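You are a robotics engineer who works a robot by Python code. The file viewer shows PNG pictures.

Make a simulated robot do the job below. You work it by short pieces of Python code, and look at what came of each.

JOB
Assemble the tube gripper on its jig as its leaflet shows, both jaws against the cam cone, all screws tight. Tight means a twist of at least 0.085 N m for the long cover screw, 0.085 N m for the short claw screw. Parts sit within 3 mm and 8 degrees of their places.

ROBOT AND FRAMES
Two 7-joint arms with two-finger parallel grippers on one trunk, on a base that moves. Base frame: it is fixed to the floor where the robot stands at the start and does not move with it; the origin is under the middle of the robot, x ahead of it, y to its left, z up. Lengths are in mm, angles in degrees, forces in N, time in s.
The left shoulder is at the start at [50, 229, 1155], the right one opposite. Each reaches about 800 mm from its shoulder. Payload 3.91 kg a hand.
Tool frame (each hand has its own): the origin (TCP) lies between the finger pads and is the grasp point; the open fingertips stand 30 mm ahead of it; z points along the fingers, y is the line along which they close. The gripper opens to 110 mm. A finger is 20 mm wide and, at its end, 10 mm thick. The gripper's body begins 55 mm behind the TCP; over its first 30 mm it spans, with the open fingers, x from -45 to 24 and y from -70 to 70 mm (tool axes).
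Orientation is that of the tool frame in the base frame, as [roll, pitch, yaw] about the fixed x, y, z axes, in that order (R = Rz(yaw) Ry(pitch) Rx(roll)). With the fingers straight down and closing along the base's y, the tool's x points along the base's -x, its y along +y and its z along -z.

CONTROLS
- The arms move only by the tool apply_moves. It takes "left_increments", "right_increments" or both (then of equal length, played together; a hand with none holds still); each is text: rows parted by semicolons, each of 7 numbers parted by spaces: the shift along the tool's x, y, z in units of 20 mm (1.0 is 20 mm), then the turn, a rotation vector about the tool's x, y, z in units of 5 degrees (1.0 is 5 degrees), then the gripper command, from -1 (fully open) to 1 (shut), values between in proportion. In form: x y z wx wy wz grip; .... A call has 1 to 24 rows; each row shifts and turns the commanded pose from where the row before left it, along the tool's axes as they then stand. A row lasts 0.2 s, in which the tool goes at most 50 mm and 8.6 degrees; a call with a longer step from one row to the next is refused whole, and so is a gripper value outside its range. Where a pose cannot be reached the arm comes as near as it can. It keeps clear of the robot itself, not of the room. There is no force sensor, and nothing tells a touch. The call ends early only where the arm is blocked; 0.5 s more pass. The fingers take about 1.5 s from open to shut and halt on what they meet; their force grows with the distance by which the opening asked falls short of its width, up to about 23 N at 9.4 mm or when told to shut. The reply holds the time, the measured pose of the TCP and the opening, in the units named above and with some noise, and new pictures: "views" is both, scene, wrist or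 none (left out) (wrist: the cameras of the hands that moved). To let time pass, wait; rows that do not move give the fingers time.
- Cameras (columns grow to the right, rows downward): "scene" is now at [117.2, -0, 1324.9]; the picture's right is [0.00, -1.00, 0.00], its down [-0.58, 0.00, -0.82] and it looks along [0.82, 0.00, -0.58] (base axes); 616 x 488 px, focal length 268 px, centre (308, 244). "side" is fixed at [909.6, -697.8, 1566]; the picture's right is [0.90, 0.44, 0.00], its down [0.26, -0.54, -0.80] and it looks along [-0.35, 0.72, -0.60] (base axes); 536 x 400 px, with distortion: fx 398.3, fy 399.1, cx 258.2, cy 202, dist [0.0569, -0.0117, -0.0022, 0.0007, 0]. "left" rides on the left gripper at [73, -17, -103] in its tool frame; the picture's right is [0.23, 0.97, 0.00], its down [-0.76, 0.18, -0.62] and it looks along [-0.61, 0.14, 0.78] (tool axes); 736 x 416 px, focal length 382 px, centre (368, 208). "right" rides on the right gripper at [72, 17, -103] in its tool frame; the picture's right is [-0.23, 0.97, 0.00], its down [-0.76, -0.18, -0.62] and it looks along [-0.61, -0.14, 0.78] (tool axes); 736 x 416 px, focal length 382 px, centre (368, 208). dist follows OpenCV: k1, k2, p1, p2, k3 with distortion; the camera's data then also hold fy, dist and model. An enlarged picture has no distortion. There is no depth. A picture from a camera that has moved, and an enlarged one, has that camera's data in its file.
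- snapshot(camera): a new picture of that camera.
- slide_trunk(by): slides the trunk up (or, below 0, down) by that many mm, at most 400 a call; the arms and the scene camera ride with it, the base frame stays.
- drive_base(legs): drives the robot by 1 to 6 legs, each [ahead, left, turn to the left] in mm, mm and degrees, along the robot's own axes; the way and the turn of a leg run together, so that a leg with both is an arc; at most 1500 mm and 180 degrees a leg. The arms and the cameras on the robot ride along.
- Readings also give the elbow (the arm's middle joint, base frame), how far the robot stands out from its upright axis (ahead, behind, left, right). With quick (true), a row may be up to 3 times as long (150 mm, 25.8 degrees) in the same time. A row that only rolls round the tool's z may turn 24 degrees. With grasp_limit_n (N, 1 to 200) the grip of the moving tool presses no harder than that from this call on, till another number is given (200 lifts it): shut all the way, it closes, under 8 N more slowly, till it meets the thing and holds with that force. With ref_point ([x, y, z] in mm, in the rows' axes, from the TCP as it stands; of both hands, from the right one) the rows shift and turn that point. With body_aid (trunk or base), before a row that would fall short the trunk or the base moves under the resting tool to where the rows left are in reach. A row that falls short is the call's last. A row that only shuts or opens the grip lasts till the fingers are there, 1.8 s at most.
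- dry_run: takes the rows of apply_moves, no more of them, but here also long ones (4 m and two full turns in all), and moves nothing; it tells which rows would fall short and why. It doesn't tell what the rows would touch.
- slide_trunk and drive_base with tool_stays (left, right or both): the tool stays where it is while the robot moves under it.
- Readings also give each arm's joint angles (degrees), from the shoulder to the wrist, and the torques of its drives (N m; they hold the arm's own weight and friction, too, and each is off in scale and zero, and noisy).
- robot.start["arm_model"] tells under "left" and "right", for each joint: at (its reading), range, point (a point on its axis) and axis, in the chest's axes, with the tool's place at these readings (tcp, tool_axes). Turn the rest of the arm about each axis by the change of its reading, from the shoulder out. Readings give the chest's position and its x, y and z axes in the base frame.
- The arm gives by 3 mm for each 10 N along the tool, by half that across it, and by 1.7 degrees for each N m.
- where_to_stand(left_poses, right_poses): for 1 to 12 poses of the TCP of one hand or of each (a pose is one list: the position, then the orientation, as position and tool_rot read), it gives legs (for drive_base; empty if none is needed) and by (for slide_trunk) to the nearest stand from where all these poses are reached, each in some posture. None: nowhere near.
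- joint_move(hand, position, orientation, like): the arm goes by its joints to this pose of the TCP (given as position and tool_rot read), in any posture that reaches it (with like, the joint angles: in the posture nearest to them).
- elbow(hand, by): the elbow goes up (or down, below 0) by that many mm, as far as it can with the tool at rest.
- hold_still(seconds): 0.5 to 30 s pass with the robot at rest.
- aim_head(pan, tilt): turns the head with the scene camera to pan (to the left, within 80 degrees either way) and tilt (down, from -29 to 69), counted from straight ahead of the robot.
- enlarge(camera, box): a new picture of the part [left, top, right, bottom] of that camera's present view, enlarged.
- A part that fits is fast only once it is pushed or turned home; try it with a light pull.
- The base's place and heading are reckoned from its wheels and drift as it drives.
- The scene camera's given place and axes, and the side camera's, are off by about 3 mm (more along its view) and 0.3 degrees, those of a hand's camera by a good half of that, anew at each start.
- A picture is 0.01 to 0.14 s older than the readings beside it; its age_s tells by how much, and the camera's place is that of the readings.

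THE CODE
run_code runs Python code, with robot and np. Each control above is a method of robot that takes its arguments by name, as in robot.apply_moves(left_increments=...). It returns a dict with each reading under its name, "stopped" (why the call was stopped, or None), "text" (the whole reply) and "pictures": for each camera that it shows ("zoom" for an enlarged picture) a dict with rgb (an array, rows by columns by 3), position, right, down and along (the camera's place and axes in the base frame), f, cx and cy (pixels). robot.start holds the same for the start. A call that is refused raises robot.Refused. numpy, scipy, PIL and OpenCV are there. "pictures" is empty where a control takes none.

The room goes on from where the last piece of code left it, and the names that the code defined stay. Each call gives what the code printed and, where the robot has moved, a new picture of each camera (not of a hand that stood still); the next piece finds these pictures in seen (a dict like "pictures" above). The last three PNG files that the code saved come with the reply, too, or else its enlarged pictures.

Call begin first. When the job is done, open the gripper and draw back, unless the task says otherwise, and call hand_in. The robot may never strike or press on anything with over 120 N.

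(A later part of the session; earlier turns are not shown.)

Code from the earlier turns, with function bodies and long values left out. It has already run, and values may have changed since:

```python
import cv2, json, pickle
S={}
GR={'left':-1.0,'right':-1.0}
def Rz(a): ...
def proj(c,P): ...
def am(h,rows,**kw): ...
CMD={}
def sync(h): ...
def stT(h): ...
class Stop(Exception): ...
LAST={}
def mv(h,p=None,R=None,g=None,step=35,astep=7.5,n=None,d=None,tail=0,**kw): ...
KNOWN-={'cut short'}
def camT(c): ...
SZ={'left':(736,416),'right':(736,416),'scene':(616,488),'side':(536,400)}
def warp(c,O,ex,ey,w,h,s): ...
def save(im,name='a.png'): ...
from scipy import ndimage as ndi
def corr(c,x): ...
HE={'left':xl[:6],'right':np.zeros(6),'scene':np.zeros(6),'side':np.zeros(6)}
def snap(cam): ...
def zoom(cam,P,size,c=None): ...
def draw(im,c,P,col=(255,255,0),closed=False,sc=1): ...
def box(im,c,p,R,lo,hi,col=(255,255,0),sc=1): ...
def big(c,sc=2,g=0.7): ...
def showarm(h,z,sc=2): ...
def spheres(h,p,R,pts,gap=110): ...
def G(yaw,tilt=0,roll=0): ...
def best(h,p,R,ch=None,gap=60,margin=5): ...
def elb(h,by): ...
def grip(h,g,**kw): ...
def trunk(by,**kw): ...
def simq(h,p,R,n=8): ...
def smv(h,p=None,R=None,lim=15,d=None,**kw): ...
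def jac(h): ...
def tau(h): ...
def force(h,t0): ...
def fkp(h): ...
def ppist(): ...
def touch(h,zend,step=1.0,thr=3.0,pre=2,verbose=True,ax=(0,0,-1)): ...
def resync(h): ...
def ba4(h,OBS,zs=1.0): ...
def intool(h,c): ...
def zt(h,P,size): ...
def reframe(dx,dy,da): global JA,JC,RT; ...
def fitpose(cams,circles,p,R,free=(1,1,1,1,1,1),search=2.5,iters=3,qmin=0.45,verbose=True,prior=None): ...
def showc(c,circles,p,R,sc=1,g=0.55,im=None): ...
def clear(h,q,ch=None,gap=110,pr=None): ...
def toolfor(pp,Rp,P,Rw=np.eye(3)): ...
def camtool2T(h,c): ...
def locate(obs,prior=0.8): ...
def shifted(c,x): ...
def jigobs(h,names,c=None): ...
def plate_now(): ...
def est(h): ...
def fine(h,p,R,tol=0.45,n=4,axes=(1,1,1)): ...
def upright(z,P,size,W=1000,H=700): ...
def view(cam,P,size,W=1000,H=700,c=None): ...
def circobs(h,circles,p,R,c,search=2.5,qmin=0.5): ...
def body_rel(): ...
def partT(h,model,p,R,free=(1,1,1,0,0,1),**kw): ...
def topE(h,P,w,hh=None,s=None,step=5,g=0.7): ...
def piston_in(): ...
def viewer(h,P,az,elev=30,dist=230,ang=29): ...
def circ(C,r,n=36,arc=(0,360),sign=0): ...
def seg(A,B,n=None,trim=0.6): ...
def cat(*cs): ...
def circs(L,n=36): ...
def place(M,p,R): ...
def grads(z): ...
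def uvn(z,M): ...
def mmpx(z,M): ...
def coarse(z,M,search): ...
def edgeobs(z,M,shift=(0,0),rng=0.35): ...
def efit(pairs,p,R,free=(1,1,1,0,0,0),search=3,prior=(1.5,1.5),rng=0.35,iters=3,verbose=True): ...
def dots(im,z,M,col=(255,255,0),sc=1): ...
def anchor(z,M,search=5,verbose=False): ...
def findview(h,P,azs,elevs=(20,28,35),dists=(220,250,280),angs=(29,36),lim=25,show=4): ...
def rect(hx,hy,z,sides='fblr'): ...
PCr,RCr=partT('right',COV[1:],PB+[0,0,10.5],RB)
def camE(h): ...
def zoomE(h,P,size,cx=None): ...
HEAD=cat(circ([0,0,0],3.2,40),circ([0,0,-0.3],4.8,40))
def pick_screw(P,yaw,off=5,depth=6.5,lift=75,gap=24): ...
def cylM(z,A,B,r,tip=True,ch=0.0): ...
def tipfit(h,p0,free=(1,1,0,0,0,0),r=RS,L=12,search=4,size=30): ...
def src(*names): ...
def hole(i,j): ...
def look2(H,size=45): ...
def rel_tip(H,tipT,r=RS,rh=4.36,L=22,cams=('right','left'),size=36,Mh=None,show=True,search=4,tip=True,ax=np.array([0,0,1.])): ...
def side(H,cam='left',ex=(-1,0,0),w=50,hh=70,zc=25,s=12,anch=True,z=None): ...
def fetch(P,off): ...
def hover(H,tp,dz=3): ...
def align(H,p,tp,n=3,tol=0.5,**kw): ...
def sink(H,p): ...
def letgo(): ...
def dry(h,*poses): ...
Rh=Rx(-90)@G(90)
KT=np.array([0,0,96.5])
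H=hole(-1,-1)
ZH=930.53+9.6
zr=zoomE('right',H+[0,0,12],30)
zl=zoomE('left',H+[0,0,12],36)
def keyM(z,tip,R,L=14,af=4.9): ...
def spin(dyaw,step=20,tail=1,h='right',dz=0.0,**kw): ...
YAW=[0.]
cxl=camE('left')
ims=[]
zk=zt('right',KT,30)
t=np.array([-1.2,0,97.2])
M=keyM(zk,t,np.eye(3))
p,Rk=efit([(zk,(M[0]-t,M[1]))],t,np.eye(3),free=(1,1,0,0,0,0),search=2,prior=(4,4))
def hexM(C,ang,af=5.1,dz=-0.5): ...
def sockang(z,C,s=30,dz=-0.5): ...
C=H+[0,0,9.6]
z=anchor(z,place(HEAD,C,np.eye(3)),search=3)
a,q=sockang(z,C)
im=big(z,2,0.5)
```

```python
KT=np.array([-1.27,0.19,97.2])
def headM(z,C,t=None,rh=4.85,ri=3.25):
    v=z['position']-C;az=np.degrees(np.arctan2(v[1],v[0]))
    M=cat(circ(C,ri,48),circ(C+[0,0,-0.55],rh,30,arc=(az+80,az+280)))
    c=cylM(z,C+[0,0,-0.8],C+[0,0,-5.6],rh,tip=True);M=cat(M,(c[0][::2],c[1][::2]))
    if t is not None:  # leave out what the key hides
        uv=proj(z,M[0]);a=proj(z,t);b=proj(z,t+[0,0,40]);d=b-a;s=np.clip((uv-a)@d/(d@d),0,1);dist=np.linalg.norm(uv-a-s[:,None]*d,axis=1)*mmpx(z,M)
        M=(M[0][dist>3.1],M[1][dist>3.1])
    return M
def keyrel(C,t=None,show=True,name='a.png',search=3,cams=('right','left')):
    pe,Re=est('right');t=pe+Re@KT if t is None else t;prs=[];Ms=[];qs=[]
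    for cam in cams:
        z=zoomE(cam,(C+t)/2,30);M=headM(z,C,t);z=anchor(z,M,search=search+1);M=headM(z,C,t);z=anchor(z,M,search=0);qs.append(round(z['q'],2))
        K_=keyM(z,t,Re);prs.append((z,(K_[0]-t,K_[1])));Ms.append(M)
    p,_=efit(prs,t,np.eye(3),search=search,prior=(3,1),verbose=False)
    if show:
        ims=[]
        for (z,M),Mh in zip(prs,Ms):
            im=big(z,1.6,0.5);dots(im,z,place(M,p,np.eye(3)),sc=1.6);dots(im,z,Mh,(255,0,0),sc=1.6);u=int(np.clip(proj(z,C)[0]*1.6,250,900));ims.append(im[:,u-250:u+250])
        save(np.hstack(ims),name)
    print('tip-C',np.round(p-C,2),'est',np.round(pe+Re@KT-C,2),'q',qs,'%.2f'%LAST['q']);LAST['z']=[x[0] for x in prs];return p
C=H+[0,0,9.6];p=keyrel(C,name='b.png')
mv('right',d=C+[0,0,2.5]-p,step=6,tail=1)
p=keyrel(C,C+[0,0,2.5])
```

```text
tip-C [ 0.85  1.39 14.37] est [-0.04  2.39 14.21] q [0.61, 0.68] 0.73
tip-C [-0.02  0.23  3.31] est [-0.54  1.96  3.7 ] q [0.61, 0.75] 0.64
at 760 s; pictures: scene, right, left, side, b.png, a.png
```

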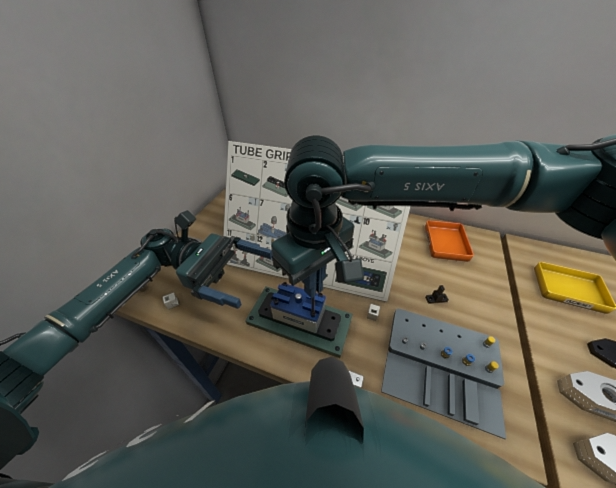

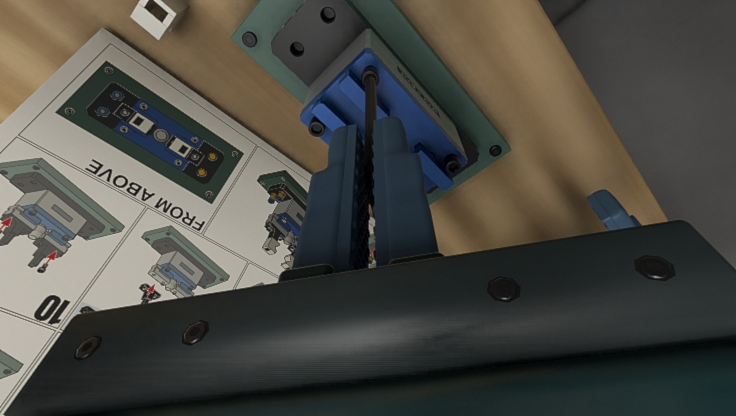

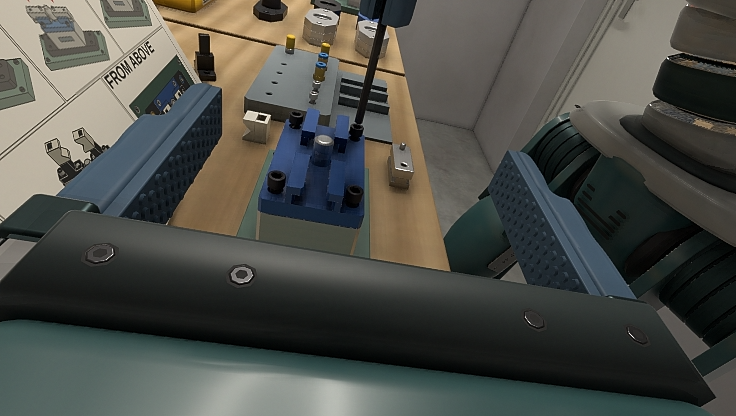

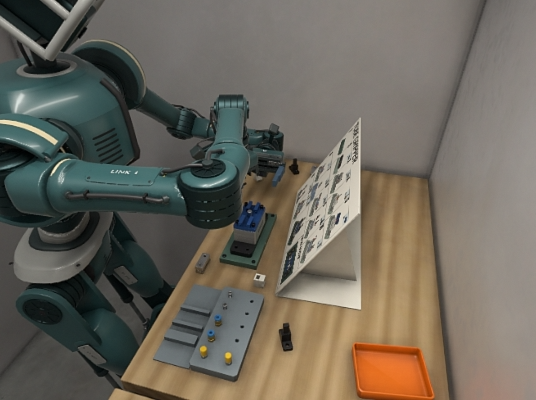

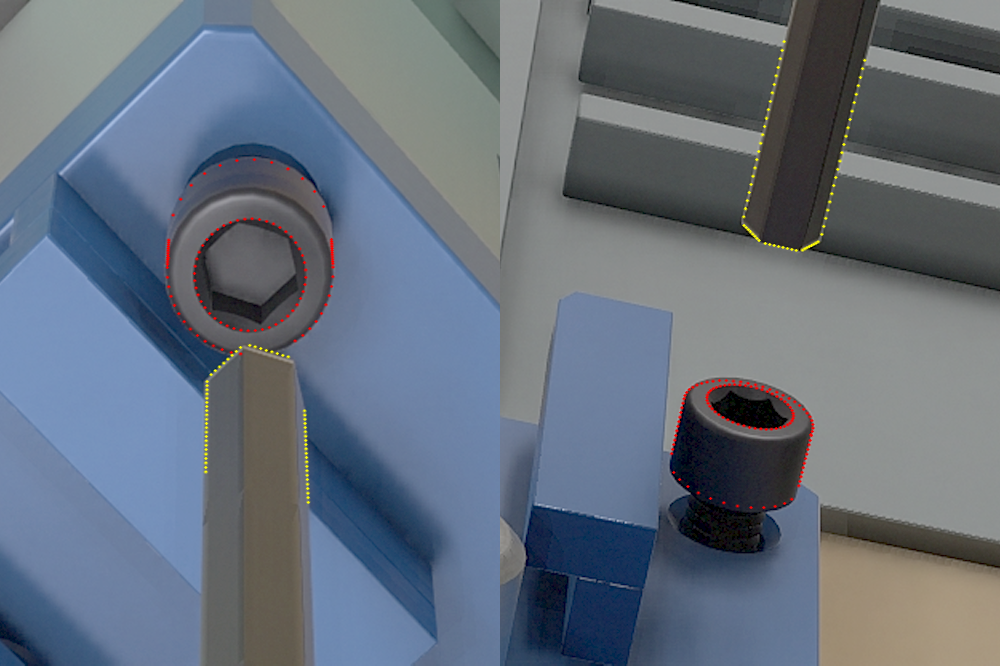

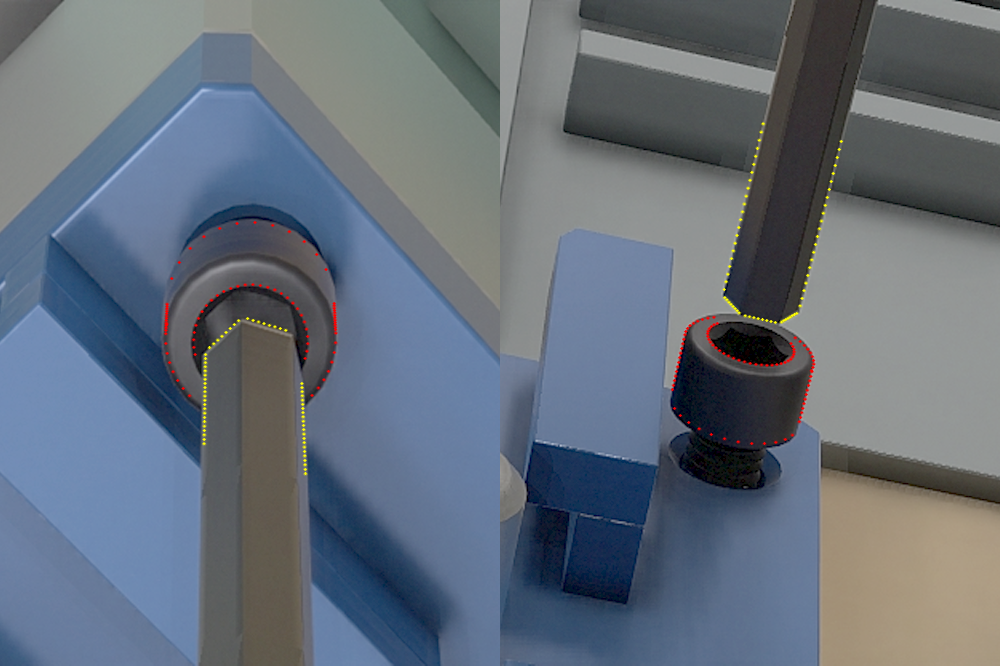

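```python
z0=CMD['right'][0][2];f0=fkp('right')
hit=touch('right',10,step=0.75,thr=3.2);print('travel',z0-CMD['right'][0][2],f0-fkp('right'))
def shots(C,name='a.png',size=24):
    ims=[]
    for cam in ('right','left'):
        z=zoom(cam,C,size);im=big(z,1.6,0.5);u=int(np.clip(proj(z,C)[0]*1.6,250,900));ims.append(im[:,u-250:u+250])
    im=np.hstack(ims)
    if name: save(im,name)
    return im
shots(C);print(est('right')[0]+est('right')[1]@KT-C)
```

```text
touch True cmd [ -24.87  -40.1  1029.26] fk [ -24.28  -38.58 1033.98] F [-0.2 -0.7 -0.3 -0.7  1.9 -0.4 -0.5  0.5  1.5  5.6]
travel 7.5 [0.37 0.68 7.11]
[-0.7   1.89 -3.39]
at 764 s; pictures: scene, right, left, side, a.png
```

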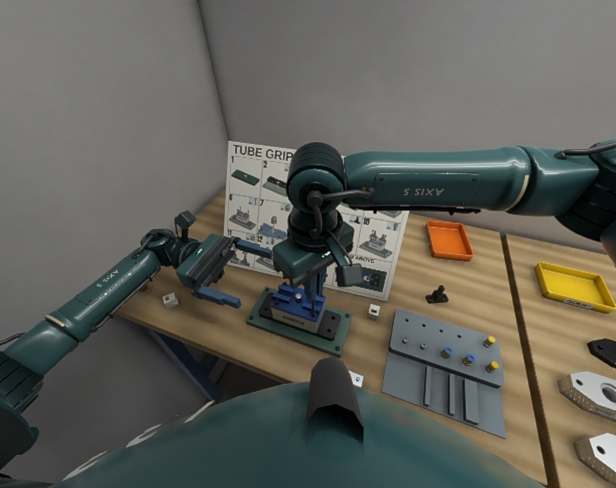

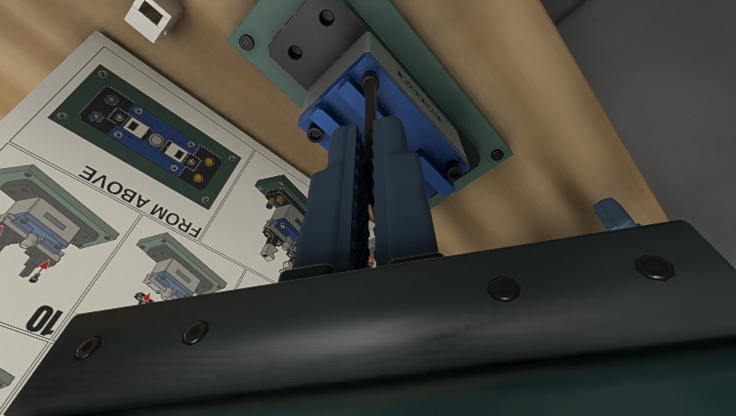

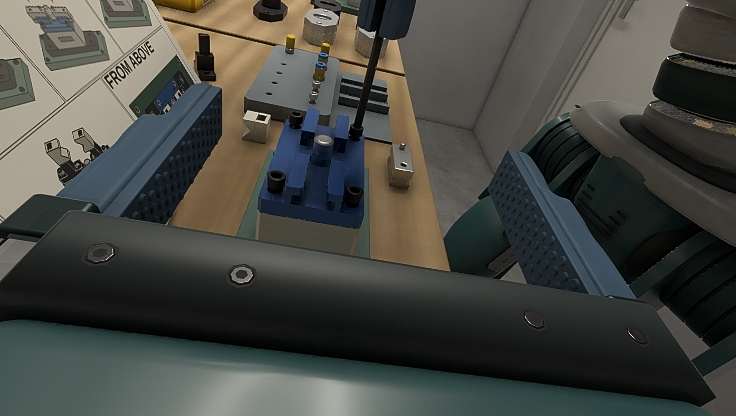

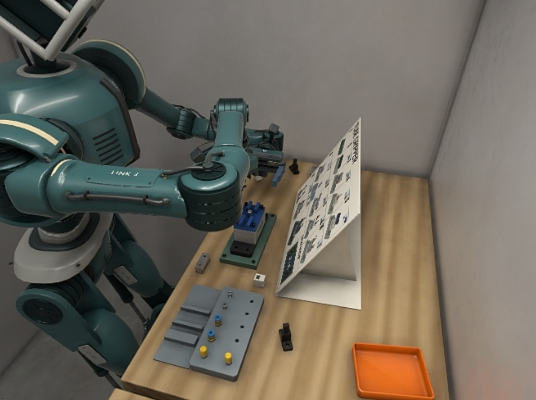

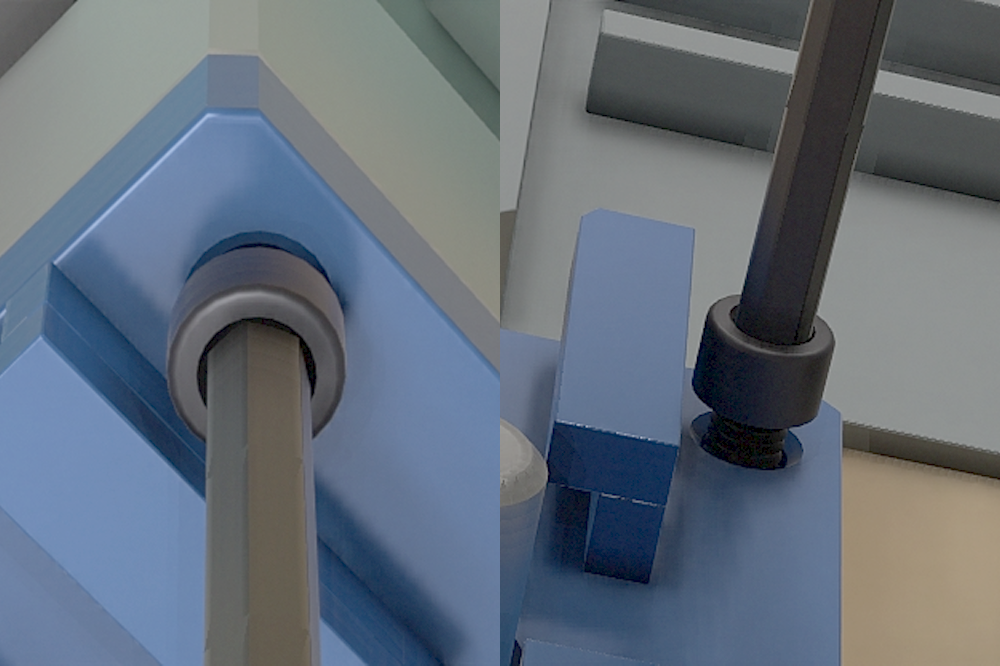

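```python
def turn(dyaw,feed=0.0,step=8.4,tail=1,h='right'):
    "turn about the key's tip axis; feed: mm down per 360"
    n=max(1,int(np.ceil(abs(dyaw)/step)));a=dyaw/n;dR=Rz(-a);k=np.array([KT[0],KT[1],0]);sh=k-dR@k+[0,0,feed*abs(a)/360]
    rows=[list(sh/20)+[0,0,-a/5,GR[h]]]*n+[[0]*6+[GR[h]]]*tail
    for i in range(0,len(rows),24):
        r=am(h,rows[i:i+24]);extra=[k_ for k_ in r if k_ not in KNOWN]
        if r['stopped'] or extra: print('!!',r['stopped'],{k_:r[k_] for k_ in extra});sync(h);stT(h);raise Stop()
    p,R=CMD[h]
    for i in range(n): p=p+R@sh;R=R@dR
    CMD[h]=(p,R);YAW[0]+=dyaw
class Gauge:
    "height of a screw head, from the resting viewer; ref: a static point near by"
    def __init__(s,C,ref,cam='left',M0=None):
        s.cam=cam;s.C=np.array(C,float);c=snap(cam);uv=proj(c,s.C);W,Hh=SZ[cam];hh=Hh/12;ww=hh*W/Hh
        u=np.clip(uv[0],ww,W-ww);v=np.clip(uv[1],hh,Hh-hh);s.box=[float(u-ww),float(v-hh),float(u+ww),float(v+hh)]
        z=s.raw();x=camE(cam)[1];z=shifted(z,x);z=anchor(z,headM(z,s.C,s.C) if M0 is None else M0,search=4);s.z0=z
        u,v=np.round(proj(z,ref)).astype(int);s.u=int(np.clip(u,55,W-55));s.v=int(np.clip(v,55,Hh-55));s.T=s.gr(z)[s.v-40:s.v+40,s.u-40:s.u+40];s.h=0.;s.x=0.
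    def gr(s,z): return ndi.gaussian_filter(z['rgb'].astype(np.float32).mean(2),1)
    def raw(s): return corr(camT(robot.enlarge(camera=s.cam,box=s.box)['pictures']['zoom']),HE[s.cam])
    def pic(s):
        z=s.raw();sc=cv2.matchTemplate(s.gr(z)[s.v-54:s.v+54,s.u-54:s.u+54],s.T,cv2.TM_CCOEFF_NORMED);j,i=np.unravel_index(sc.argmax(),sc.shape)
        f=lambda a,b,c:0.5*(a-c)/(a-2*b+c)
        du=i-14+(f(*sc[j,i-1:i+2]) if 0<i<28 else 0);dv=j-14+(f(*sc[j-1:j+2,i]) if 0<j<28 else 0)
        o={k:s.z0[k] for k in ('position','right','down','along','f','cx','cy')};o['rgb']=z['rgb'];o['cx']+=du;o['cy']+=dv;s.d=(du,dv);return o
    def read(s,guess=None,key=True):
        z=s.pic();C=s.C+[s.x,0,s.h if guess is None else guess];M=headM(z,C,C if key else None)
        p,_=efit([(z,(M[0]-C,M[1]))],C,np.eye(3),free=(1,0,1,0,0,0),search=1.2,prior=(3,1),verbose=False)
        s.h=p[2]-s.C[2];s.x=p[0]-s.C[0];s.q=LAST['q'];s.last=(z,(M[0]-C+p,M[1]));return s.h
    def img(s,w=130):
        z,M=s.last;im=big(z,1.3,0.5);dots(im,z,M,(255,0,0),sc=1.3);u=int(np.clip(proj(z,s.C)[0]*1.3,w,im.shape[1]-w));return im[:,u-w:u+w]
def yaw_now(): 
    R=est('right')[1];return float((np.degrees(np.arctan2(-R[1,0],-R[0,0]))-YAW[0]+180)%360-180)
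gg=Gauge(C,PCr+RCr@[-11,-14,13]);ims=[];t0=tau('right')
def rep():
    h_=gg.read();print('yaw %.0f h %.2f x %.2f q %.2f'%(YAW[0],h_,gg.x,gg.q),'t7',tau('right')[6],'gap',S['right_finger_gap'],'F',np.round(force('right',t0),1),'tip',np.round(est('right')[0]+est('right')[1]@KT-C,1),'dyaw %.1f'%yaw_now(),np.round(gg.d,1))
rep();ims.append(gg.img())
for k in range(4):
    turn(-60,feed=1.0);rep();ims.append(gg.img())
save(np.hstack(ims))
```

```text
yaw 60 h 0.00 x -0.01 q 0.82 t7 0.06 gap 4.7 F [-0. -0. -0.] tip [-0.7  1.9 -3.4] dyaw -0.0 [-0.1  0. ]
yaw 0 h -0.17 x 0.00 q 0.78 t7 0.09 gap 4.7 F [ 1.1  1.4 -2.2] tip [ 0.1  1.  -3.7] dyaw -0.0 [0.4 0.5]
yaw -60 h -0.29 x -0.07 q 0.82 t7 -0.03 gap 5.1 F [-0.1  0.  -3.7] tip [-0.1  1.1 -4.4] dyaw -0.1 [-0.2  1.1]
yaw -120 h -0.81 x -0.05 q 0.68 t7 0.01 gap 4.5 F [-0.   0.6 -3.7] tip [-0.6  1.1 -4.3] dyaw -0.2 [-0.3  1. ]
yaw -180 h -0.61 x -0.15 q 0.82 t7 0.03 gap 4.5 F [-2.  -0.6 -3.2] tip [-0.2  0.5 -4.2] dyaw -0.4 [-2.1  1.4]
at 771 s; pictures: scene, right, left, side, a.png
```

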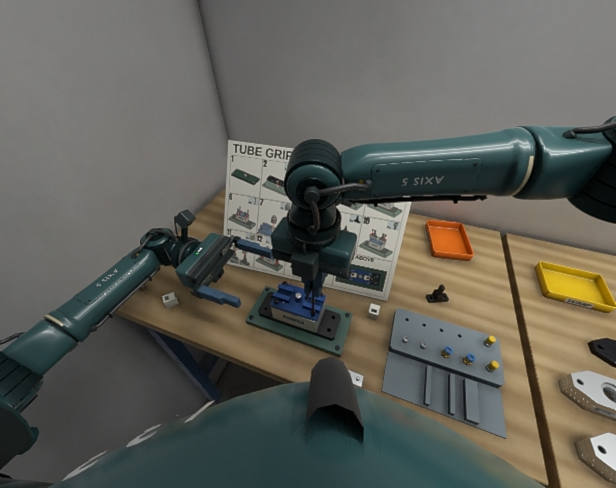

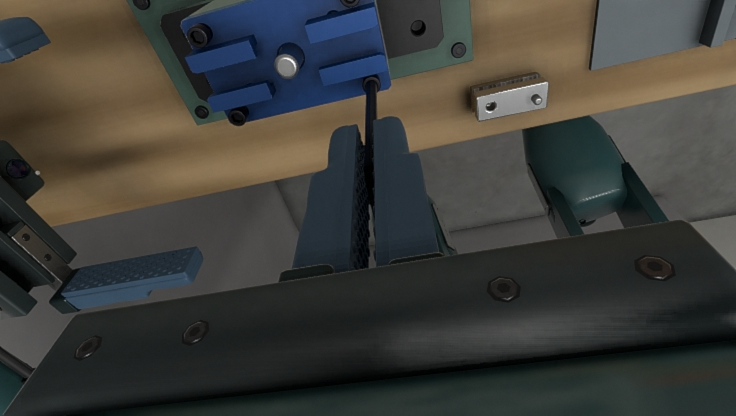

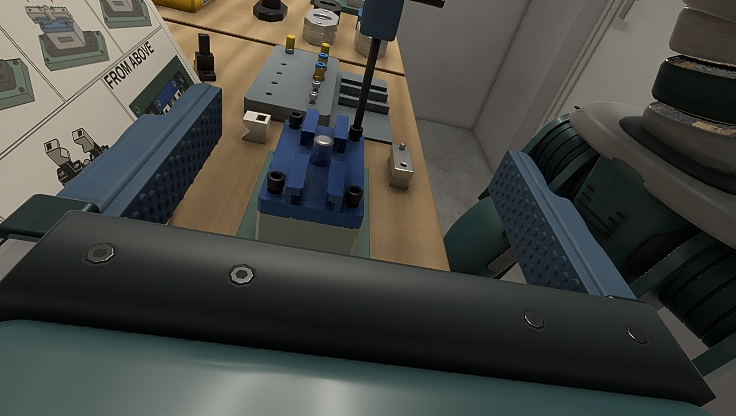

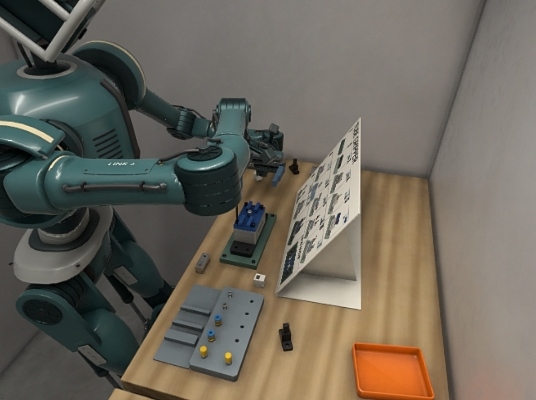

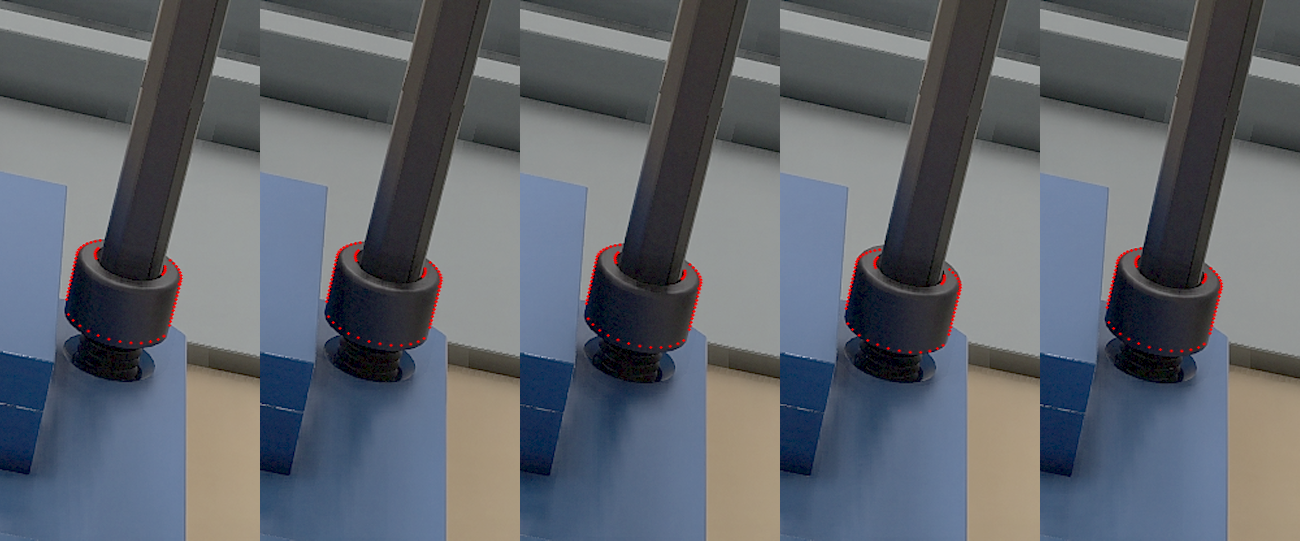

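```python
def headM(z,C,t=None,rh=4.85,ri=3.25):
    v=z['position']-C;az=np.degrees(np.arctan2(v[1],v[0]))
    M=cat(circ(C,ri,48),circ(C+[0,0,-0.45],rh-0.03,30,arc=(az+80,az+280)))
    c=cylM(z,C+[0,0,-0.8],C+[0,0,-5.85],rh,tip=True);M=cat(M,(c[0][::2],c[1][::2]))
    if t is not None:
        uv=proj(z,M[0]);a=proj(z,t);b=proj(z,t+[0,0,40]);d=b-a;s=np.clip((uv-a)@d/(d@d),0,1);dist=np.linalg.norm(uv-a-s[:,None]*d,axis=1)*mmpx(z,M)
        M=(M[0][dist>3.0],M[1][dist>3.0])
    return M
def back_to(yaw,lift=7.5):
    mv('right',d=[0,0,lift],step=4);R0=CMD['right'][1];spin(yaw-YAW[0],step=23,tail=0);R1=CMD['right'][1]
    mv('right',d=(R0-R1)@KT,tail=1)
def seat(Cn,tol=0.3,name='b.png'):
    "Cn: centre of the head's top now"
    p=keyrel(Cn,name=name)
    for i in range(4):
        e=(Cn+[0,0,2.5]-p)
        if np.linalg.norm(e[:2])<tol and abs(e[2])<1.5: break
        if abs(e[2])<1.0: e[2]=0
        mv('right',d=e,step=6,tail=1);p=keyrel(Cn,p+e,name=name)
    h0=p[2]-Cn[2];f0=(fkp('right')+est('right')[0])/2
    hit=touch('right',h0+6.5,step=0.75,thr=3.2,verbose=False)
    dep=(f0-(fkp('right')+est('right')[0])/2)[2]-h0;print('seat',hit,'depth %.1f'%dep);return dep
turn(-45,feed=1.0);rep()
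back_to(75)
dep=seat(C+[0,0,gg.h])
shots(C)
```

```text
yaw -225 h -0.93 x -0.07 q 0.82 t7 0.01 gap 4.5 F [-0.9  0.5 -3.5] tip [ 0.6  0.8 -4.5] dyaw -0.4 [-0.2  0.9]
tip-C [0.82 1.73 0.59] est [0.06 1.84 3.2 ] q [0.64, 0.89] 0.38
tip-C [-0.65 -2.27  4.44] est [-0.63 -1.01  5.18] q [0.64, 0.89] 0.49
tip-C [-0.02  0.49 -0.19] est [0.52 1.5  3.8 ] q [0.59, 0.92] 0.44
tip-C [-0.18 -1.76  4.23] est [-0.16  0.5   5.3 ] q [0.66, 0.87] 0.53
tip-C [0.74 2.45 4.18] est [0.48 2.91 4.69] q [0.58, 0.92] 0.29
seat True depth 0.2
at 782 s; pictures: scene, right, side, b.png, a.png
```

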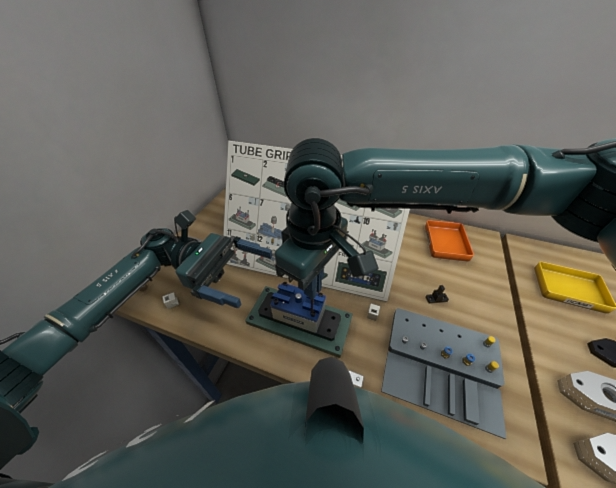

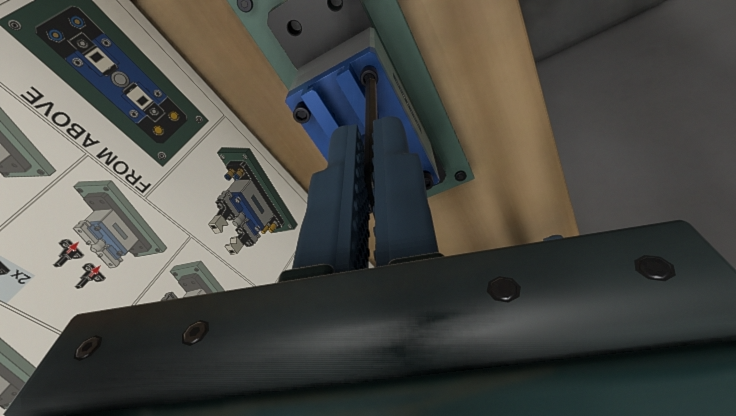

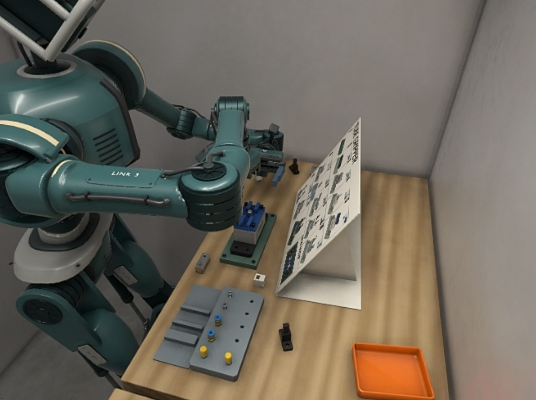

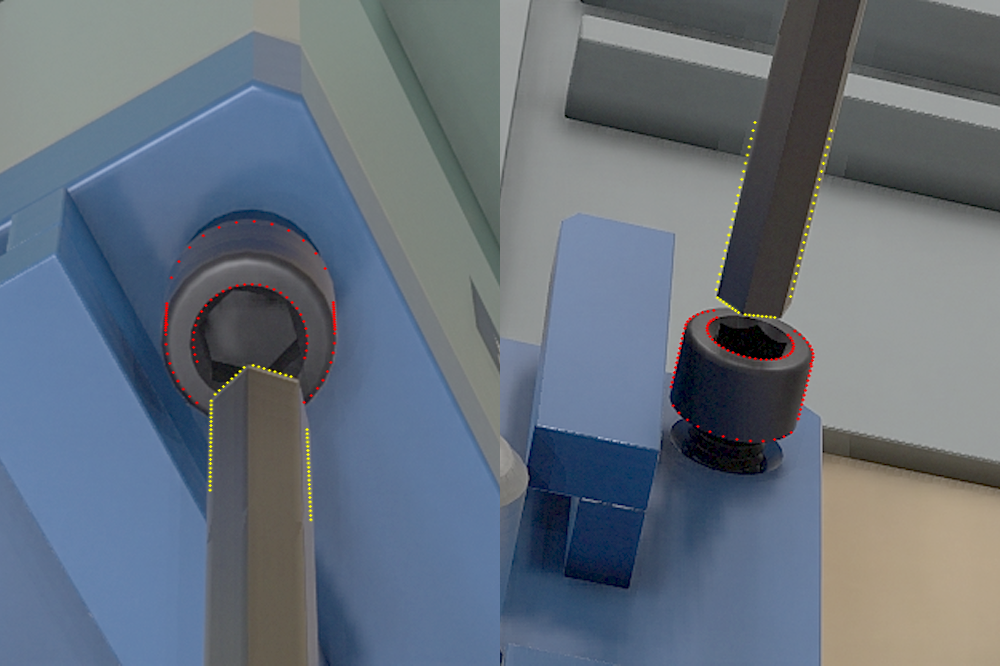

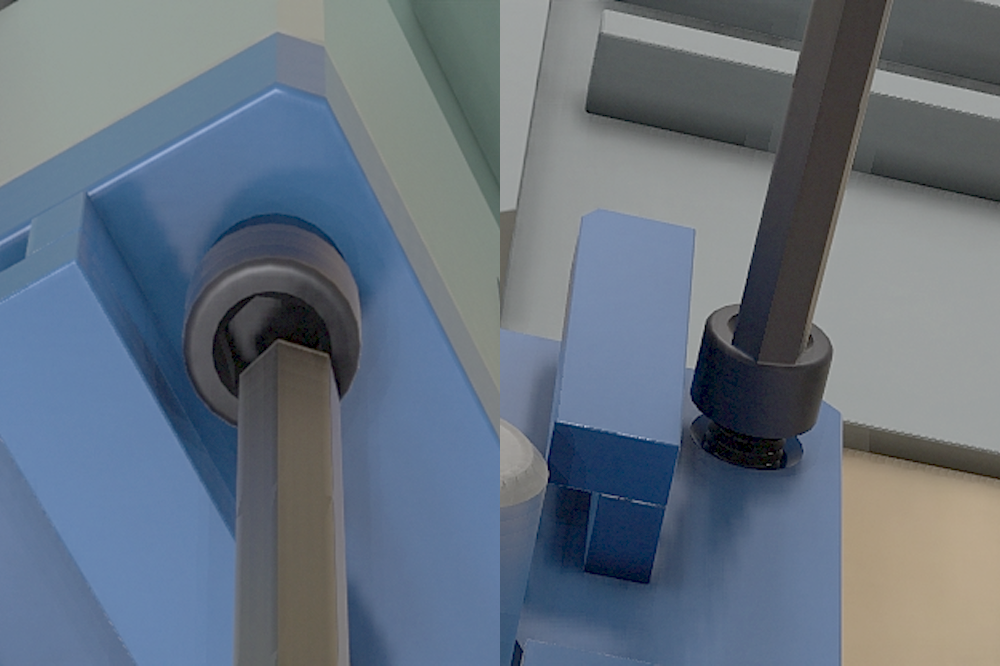

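```python
def keyrel(C,t=None,zfix=False,show=True,name='b.png',cams=('right','left')):
    pe,Re=est('right');te=pe+Re@KT;t=te.copy() if t is None else np.array(t,float);Z={};Ms={}
    # own camera: the key is fixed in it, so only the head has to be found
    x=te-t;z=zoomE('right',(C+te)/2,30);z=shifted(z,-x);M=headM(z,C,t);z=anchor(z,M,search=4);t1=t+z['shift']
    M=headM(z,C,t1);z=anchor(z,M,search=0);t1=t1+z['shift'];qs=[z['q']];Z['right']=z;Ms['right']=M
    d=t1-z['position'];t1=t1+d*(t[2]-t1[2])/d[2]
    K_=keyM(z,t1,Re);pr=(z,(K_[0]-t1,K_[1]));t1,_=efit([pr],t1,np.eye(3),free=(1,1,0,0,0,0),search=0.7,prior=(2,1),verbose=False);qs.append(LAST['q']);prs=[pr];p=t1
    if not zfix and 'left' in cams:
        z=zoomE('left',(C+t)/2,30);M=headM(z,C,t);z=anchor(z,M,search=4);M=headM(z,C,t1);z=anchor(z,M,search=0);qs.append(z['q']);Z['left']=z;Ms['left']=M
        K_=keyM(z,t1,Re);prs.append((z,(K_[0]-t1,K_[1])))
        p,_=efit(prs,t1,np.eye(3),search=1.6,prior=(1.5,1),verbose=False);qs.append(LAST['q'])
    if show:
        ims=[]
        for (z,M),Mh in zip(prs,Ms.values()):
            im=big(z,1.6,0.5);dots(im,z,place(M,p,np.eye(3)),sc=1.6);dots(im,z,Mh,(255,0,0),sc=1.6);u=int(np.clip(proj(z,C)[0]*1.6,250,900));ims.append(im[:,u-250:u+250])
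        save(np.hstack(ims),name)
    if VERB[0]: print('  tip-C',np.round(p-C,2),'est',np.round(te-C,2),'q',np.round(qs,2))
    LAST['z']=Z;return p
VERB=[True]
def zE(): return est('right')[0][2]
def seat(Cn,tol=0.3):
    "tip hovers 9 mm or more above Cn, the centre of the head's top"
    pe,Re=est('right');t=pe+Re@KT
    mv('right',d=[0,0,Cn[2]+7-t[2]],step=6,tail=1)
    p=keyrel(Cn);off=p[2]-zE()
    for i in range(3):
        e=(Cn-p)*[1,1,0]
        if np.linalg.norm(e)<tol+0.2: break
        mv('right',d=e,tail=1);p=keyrel(Cn,p+e);off=(off+p[2]-zE())/2
    e=(Cn-p)*[1,1,0];e[2]=Cn[2]+1.6-p[2];mv('right',d=e,step=3,tail=1)
    for i in range(3):
        t=np.r_[Cn[:2],(zE()+off+Cn[2]+1.6)/2];p=keyrel(Cn,t,zfix=True,name='a.png');e=(Cn-p)*[1,1,0]
        if np.linalg.norm(e)<tol: break
        mv('right',d=e*0.9,tail=1)
    hit=touch('right',8.5,step=0.75,thr=3.2,verbose=False)
    dep=Cn[2]-(zE()+off);print('seat',hit,'depth %.1f'%dep);LAST['off']=off;return dep
mv('right',d=[0,-2,12],step=5)
dep=seat(C+[0,0,gg.h])
shots(C,'c.png')
```

```text
tip-C [-0.19 -0.14  7.23] est [-0.21  1.48  7.59] q [0.65 0.35 0.8  0.49]
  tip-C [0.62 0.04 1.42] est [0.22 1.28 1.61] q [0.64 0.72]
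  tip-C [0.5  0.04 1.44] est [0.16 1.25 1.64] q [0.64 0.6 ]
  tip-C [0.55 0.11 1.47] est [0.18 1.29 1.7 ] q [0.62 0.68]
seat True depth 4.0
at 790 s; pictures: scene, right, left, side, b.png, a.png, c.png
```

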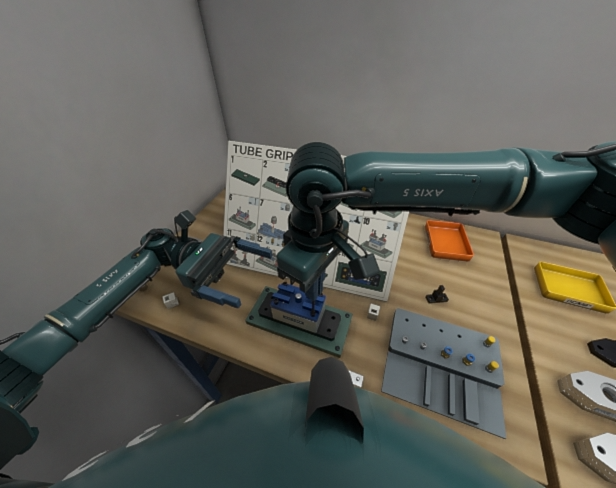

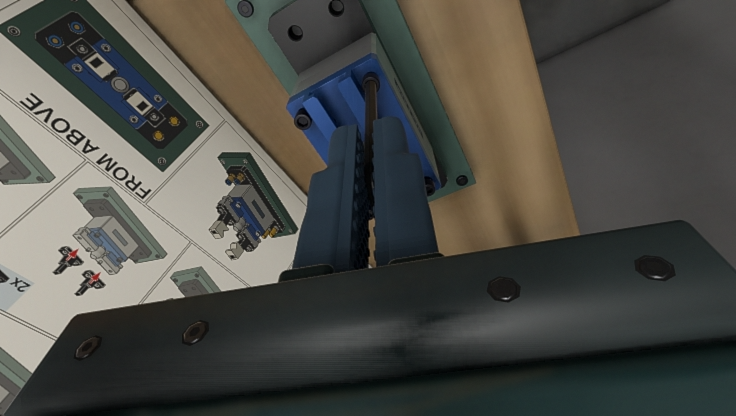

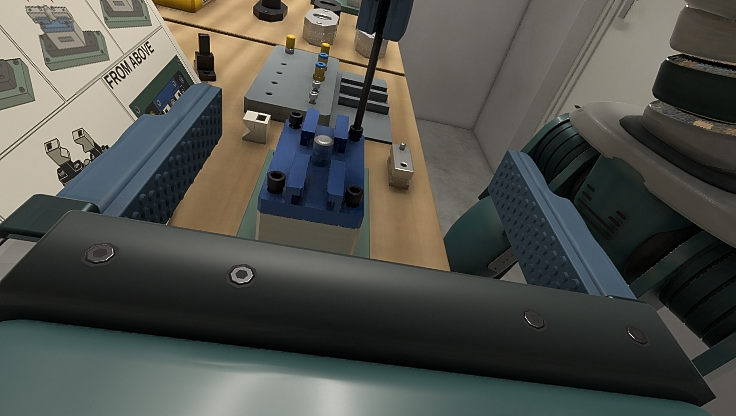

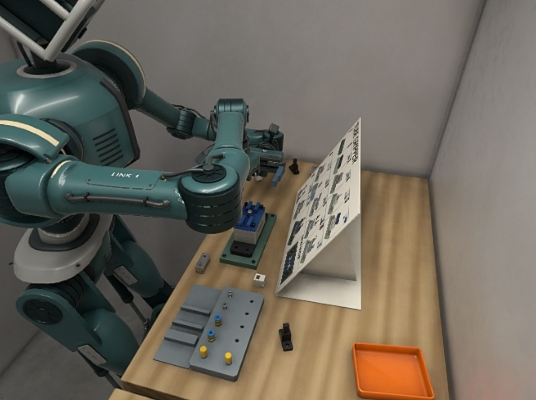

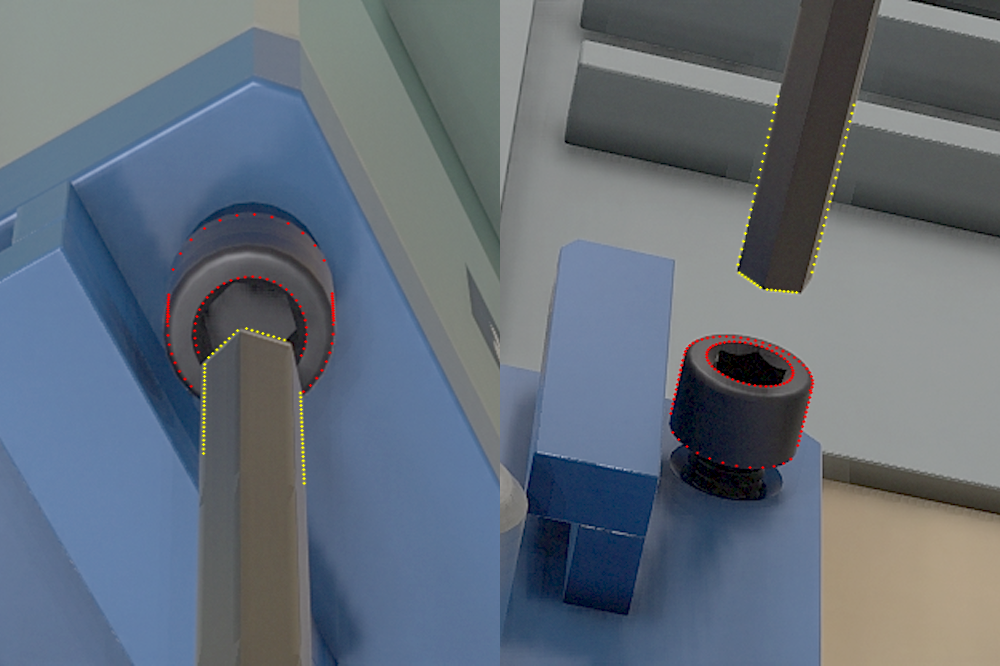

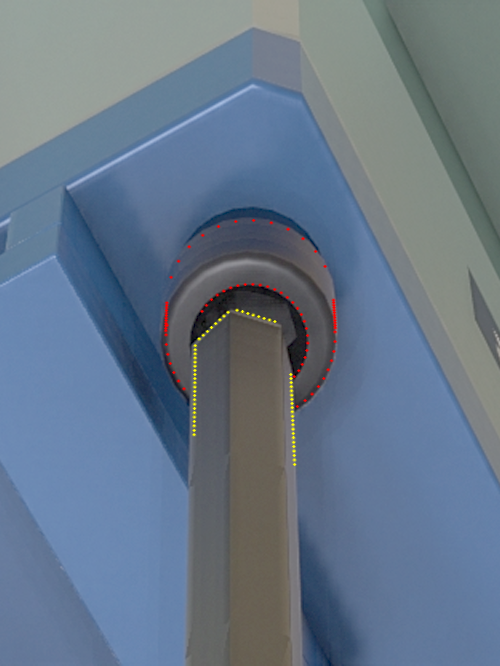

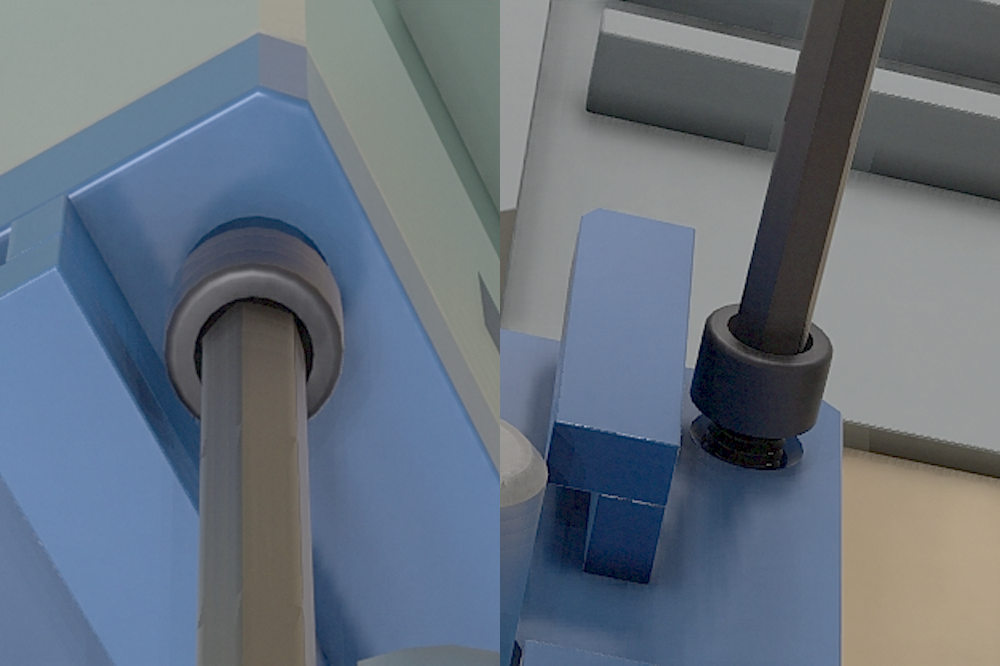

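```python
VERB[0]=False;TOT=285
def rep():
    h_=gg.read(guess=-TOT/360);print('yaw %.0f tot %d h %.2f x %.2f q %.2f'%(YAW[0],TOT,h_,gg.x,gg.q),'t7',tau('right')[6],'gap',S['right_finger_gap'],'F',np.round(force('right',t0),1),'depth %.1f'%(C[2]+h_-zE()-LAST['off']))
ims=[]
for k in range(2):
    t0=tau('right')
    for j in range(3): turn(-100,feed=1.0);TOT+=100;rep()
    ims.append(gg.img())
    back_to(75,lift=14)
    dep=seat(C+[0,0,-TOT/360])
    if dep<2.5: break
save(np.hstack(ims),'c.png')
```

```text
yaw -25 tot 385 h -1.21 x -0.12 q 0.90 t7 0.0 gap 4.5 F [ 0.7  2.  -3. ] depth 3.8
yaw -125 tot 485 h -1.47 x -0.13 q 0.87 t7 0.06 gap 4.9 F [ 2.3  2.6 -3.4] depth 3.6
yaw -225 tot 585 h -1.73 x -0.17 q 0.85 t7 0.01 gap 4.9 F [-0.4  1.6 -6.4] depth 4.3
seat True depth 3.6
yaw -25 tot 685 h -2.00 x -0.18 q 0.79 t7 0.06 gap 4.6 F [ 1.2 -0.9 -2.6] depth 3.5
yaw -125 tot 785 h -2.24 x -0.21 q 0.81 t7 0.05 gap 4.6 F [ 1.   1.5 -3. ] depth 2.9
yaw -225 tot 885 h -2.54 x -0.26 q 0.85 t7 0.04 gap 4.6 F [ 0.1  1.8 -6.8] depth 3.4
seat True depth 3.7
at 830 s; pictures: scene, left, side, b.png, a.png, c.png
```

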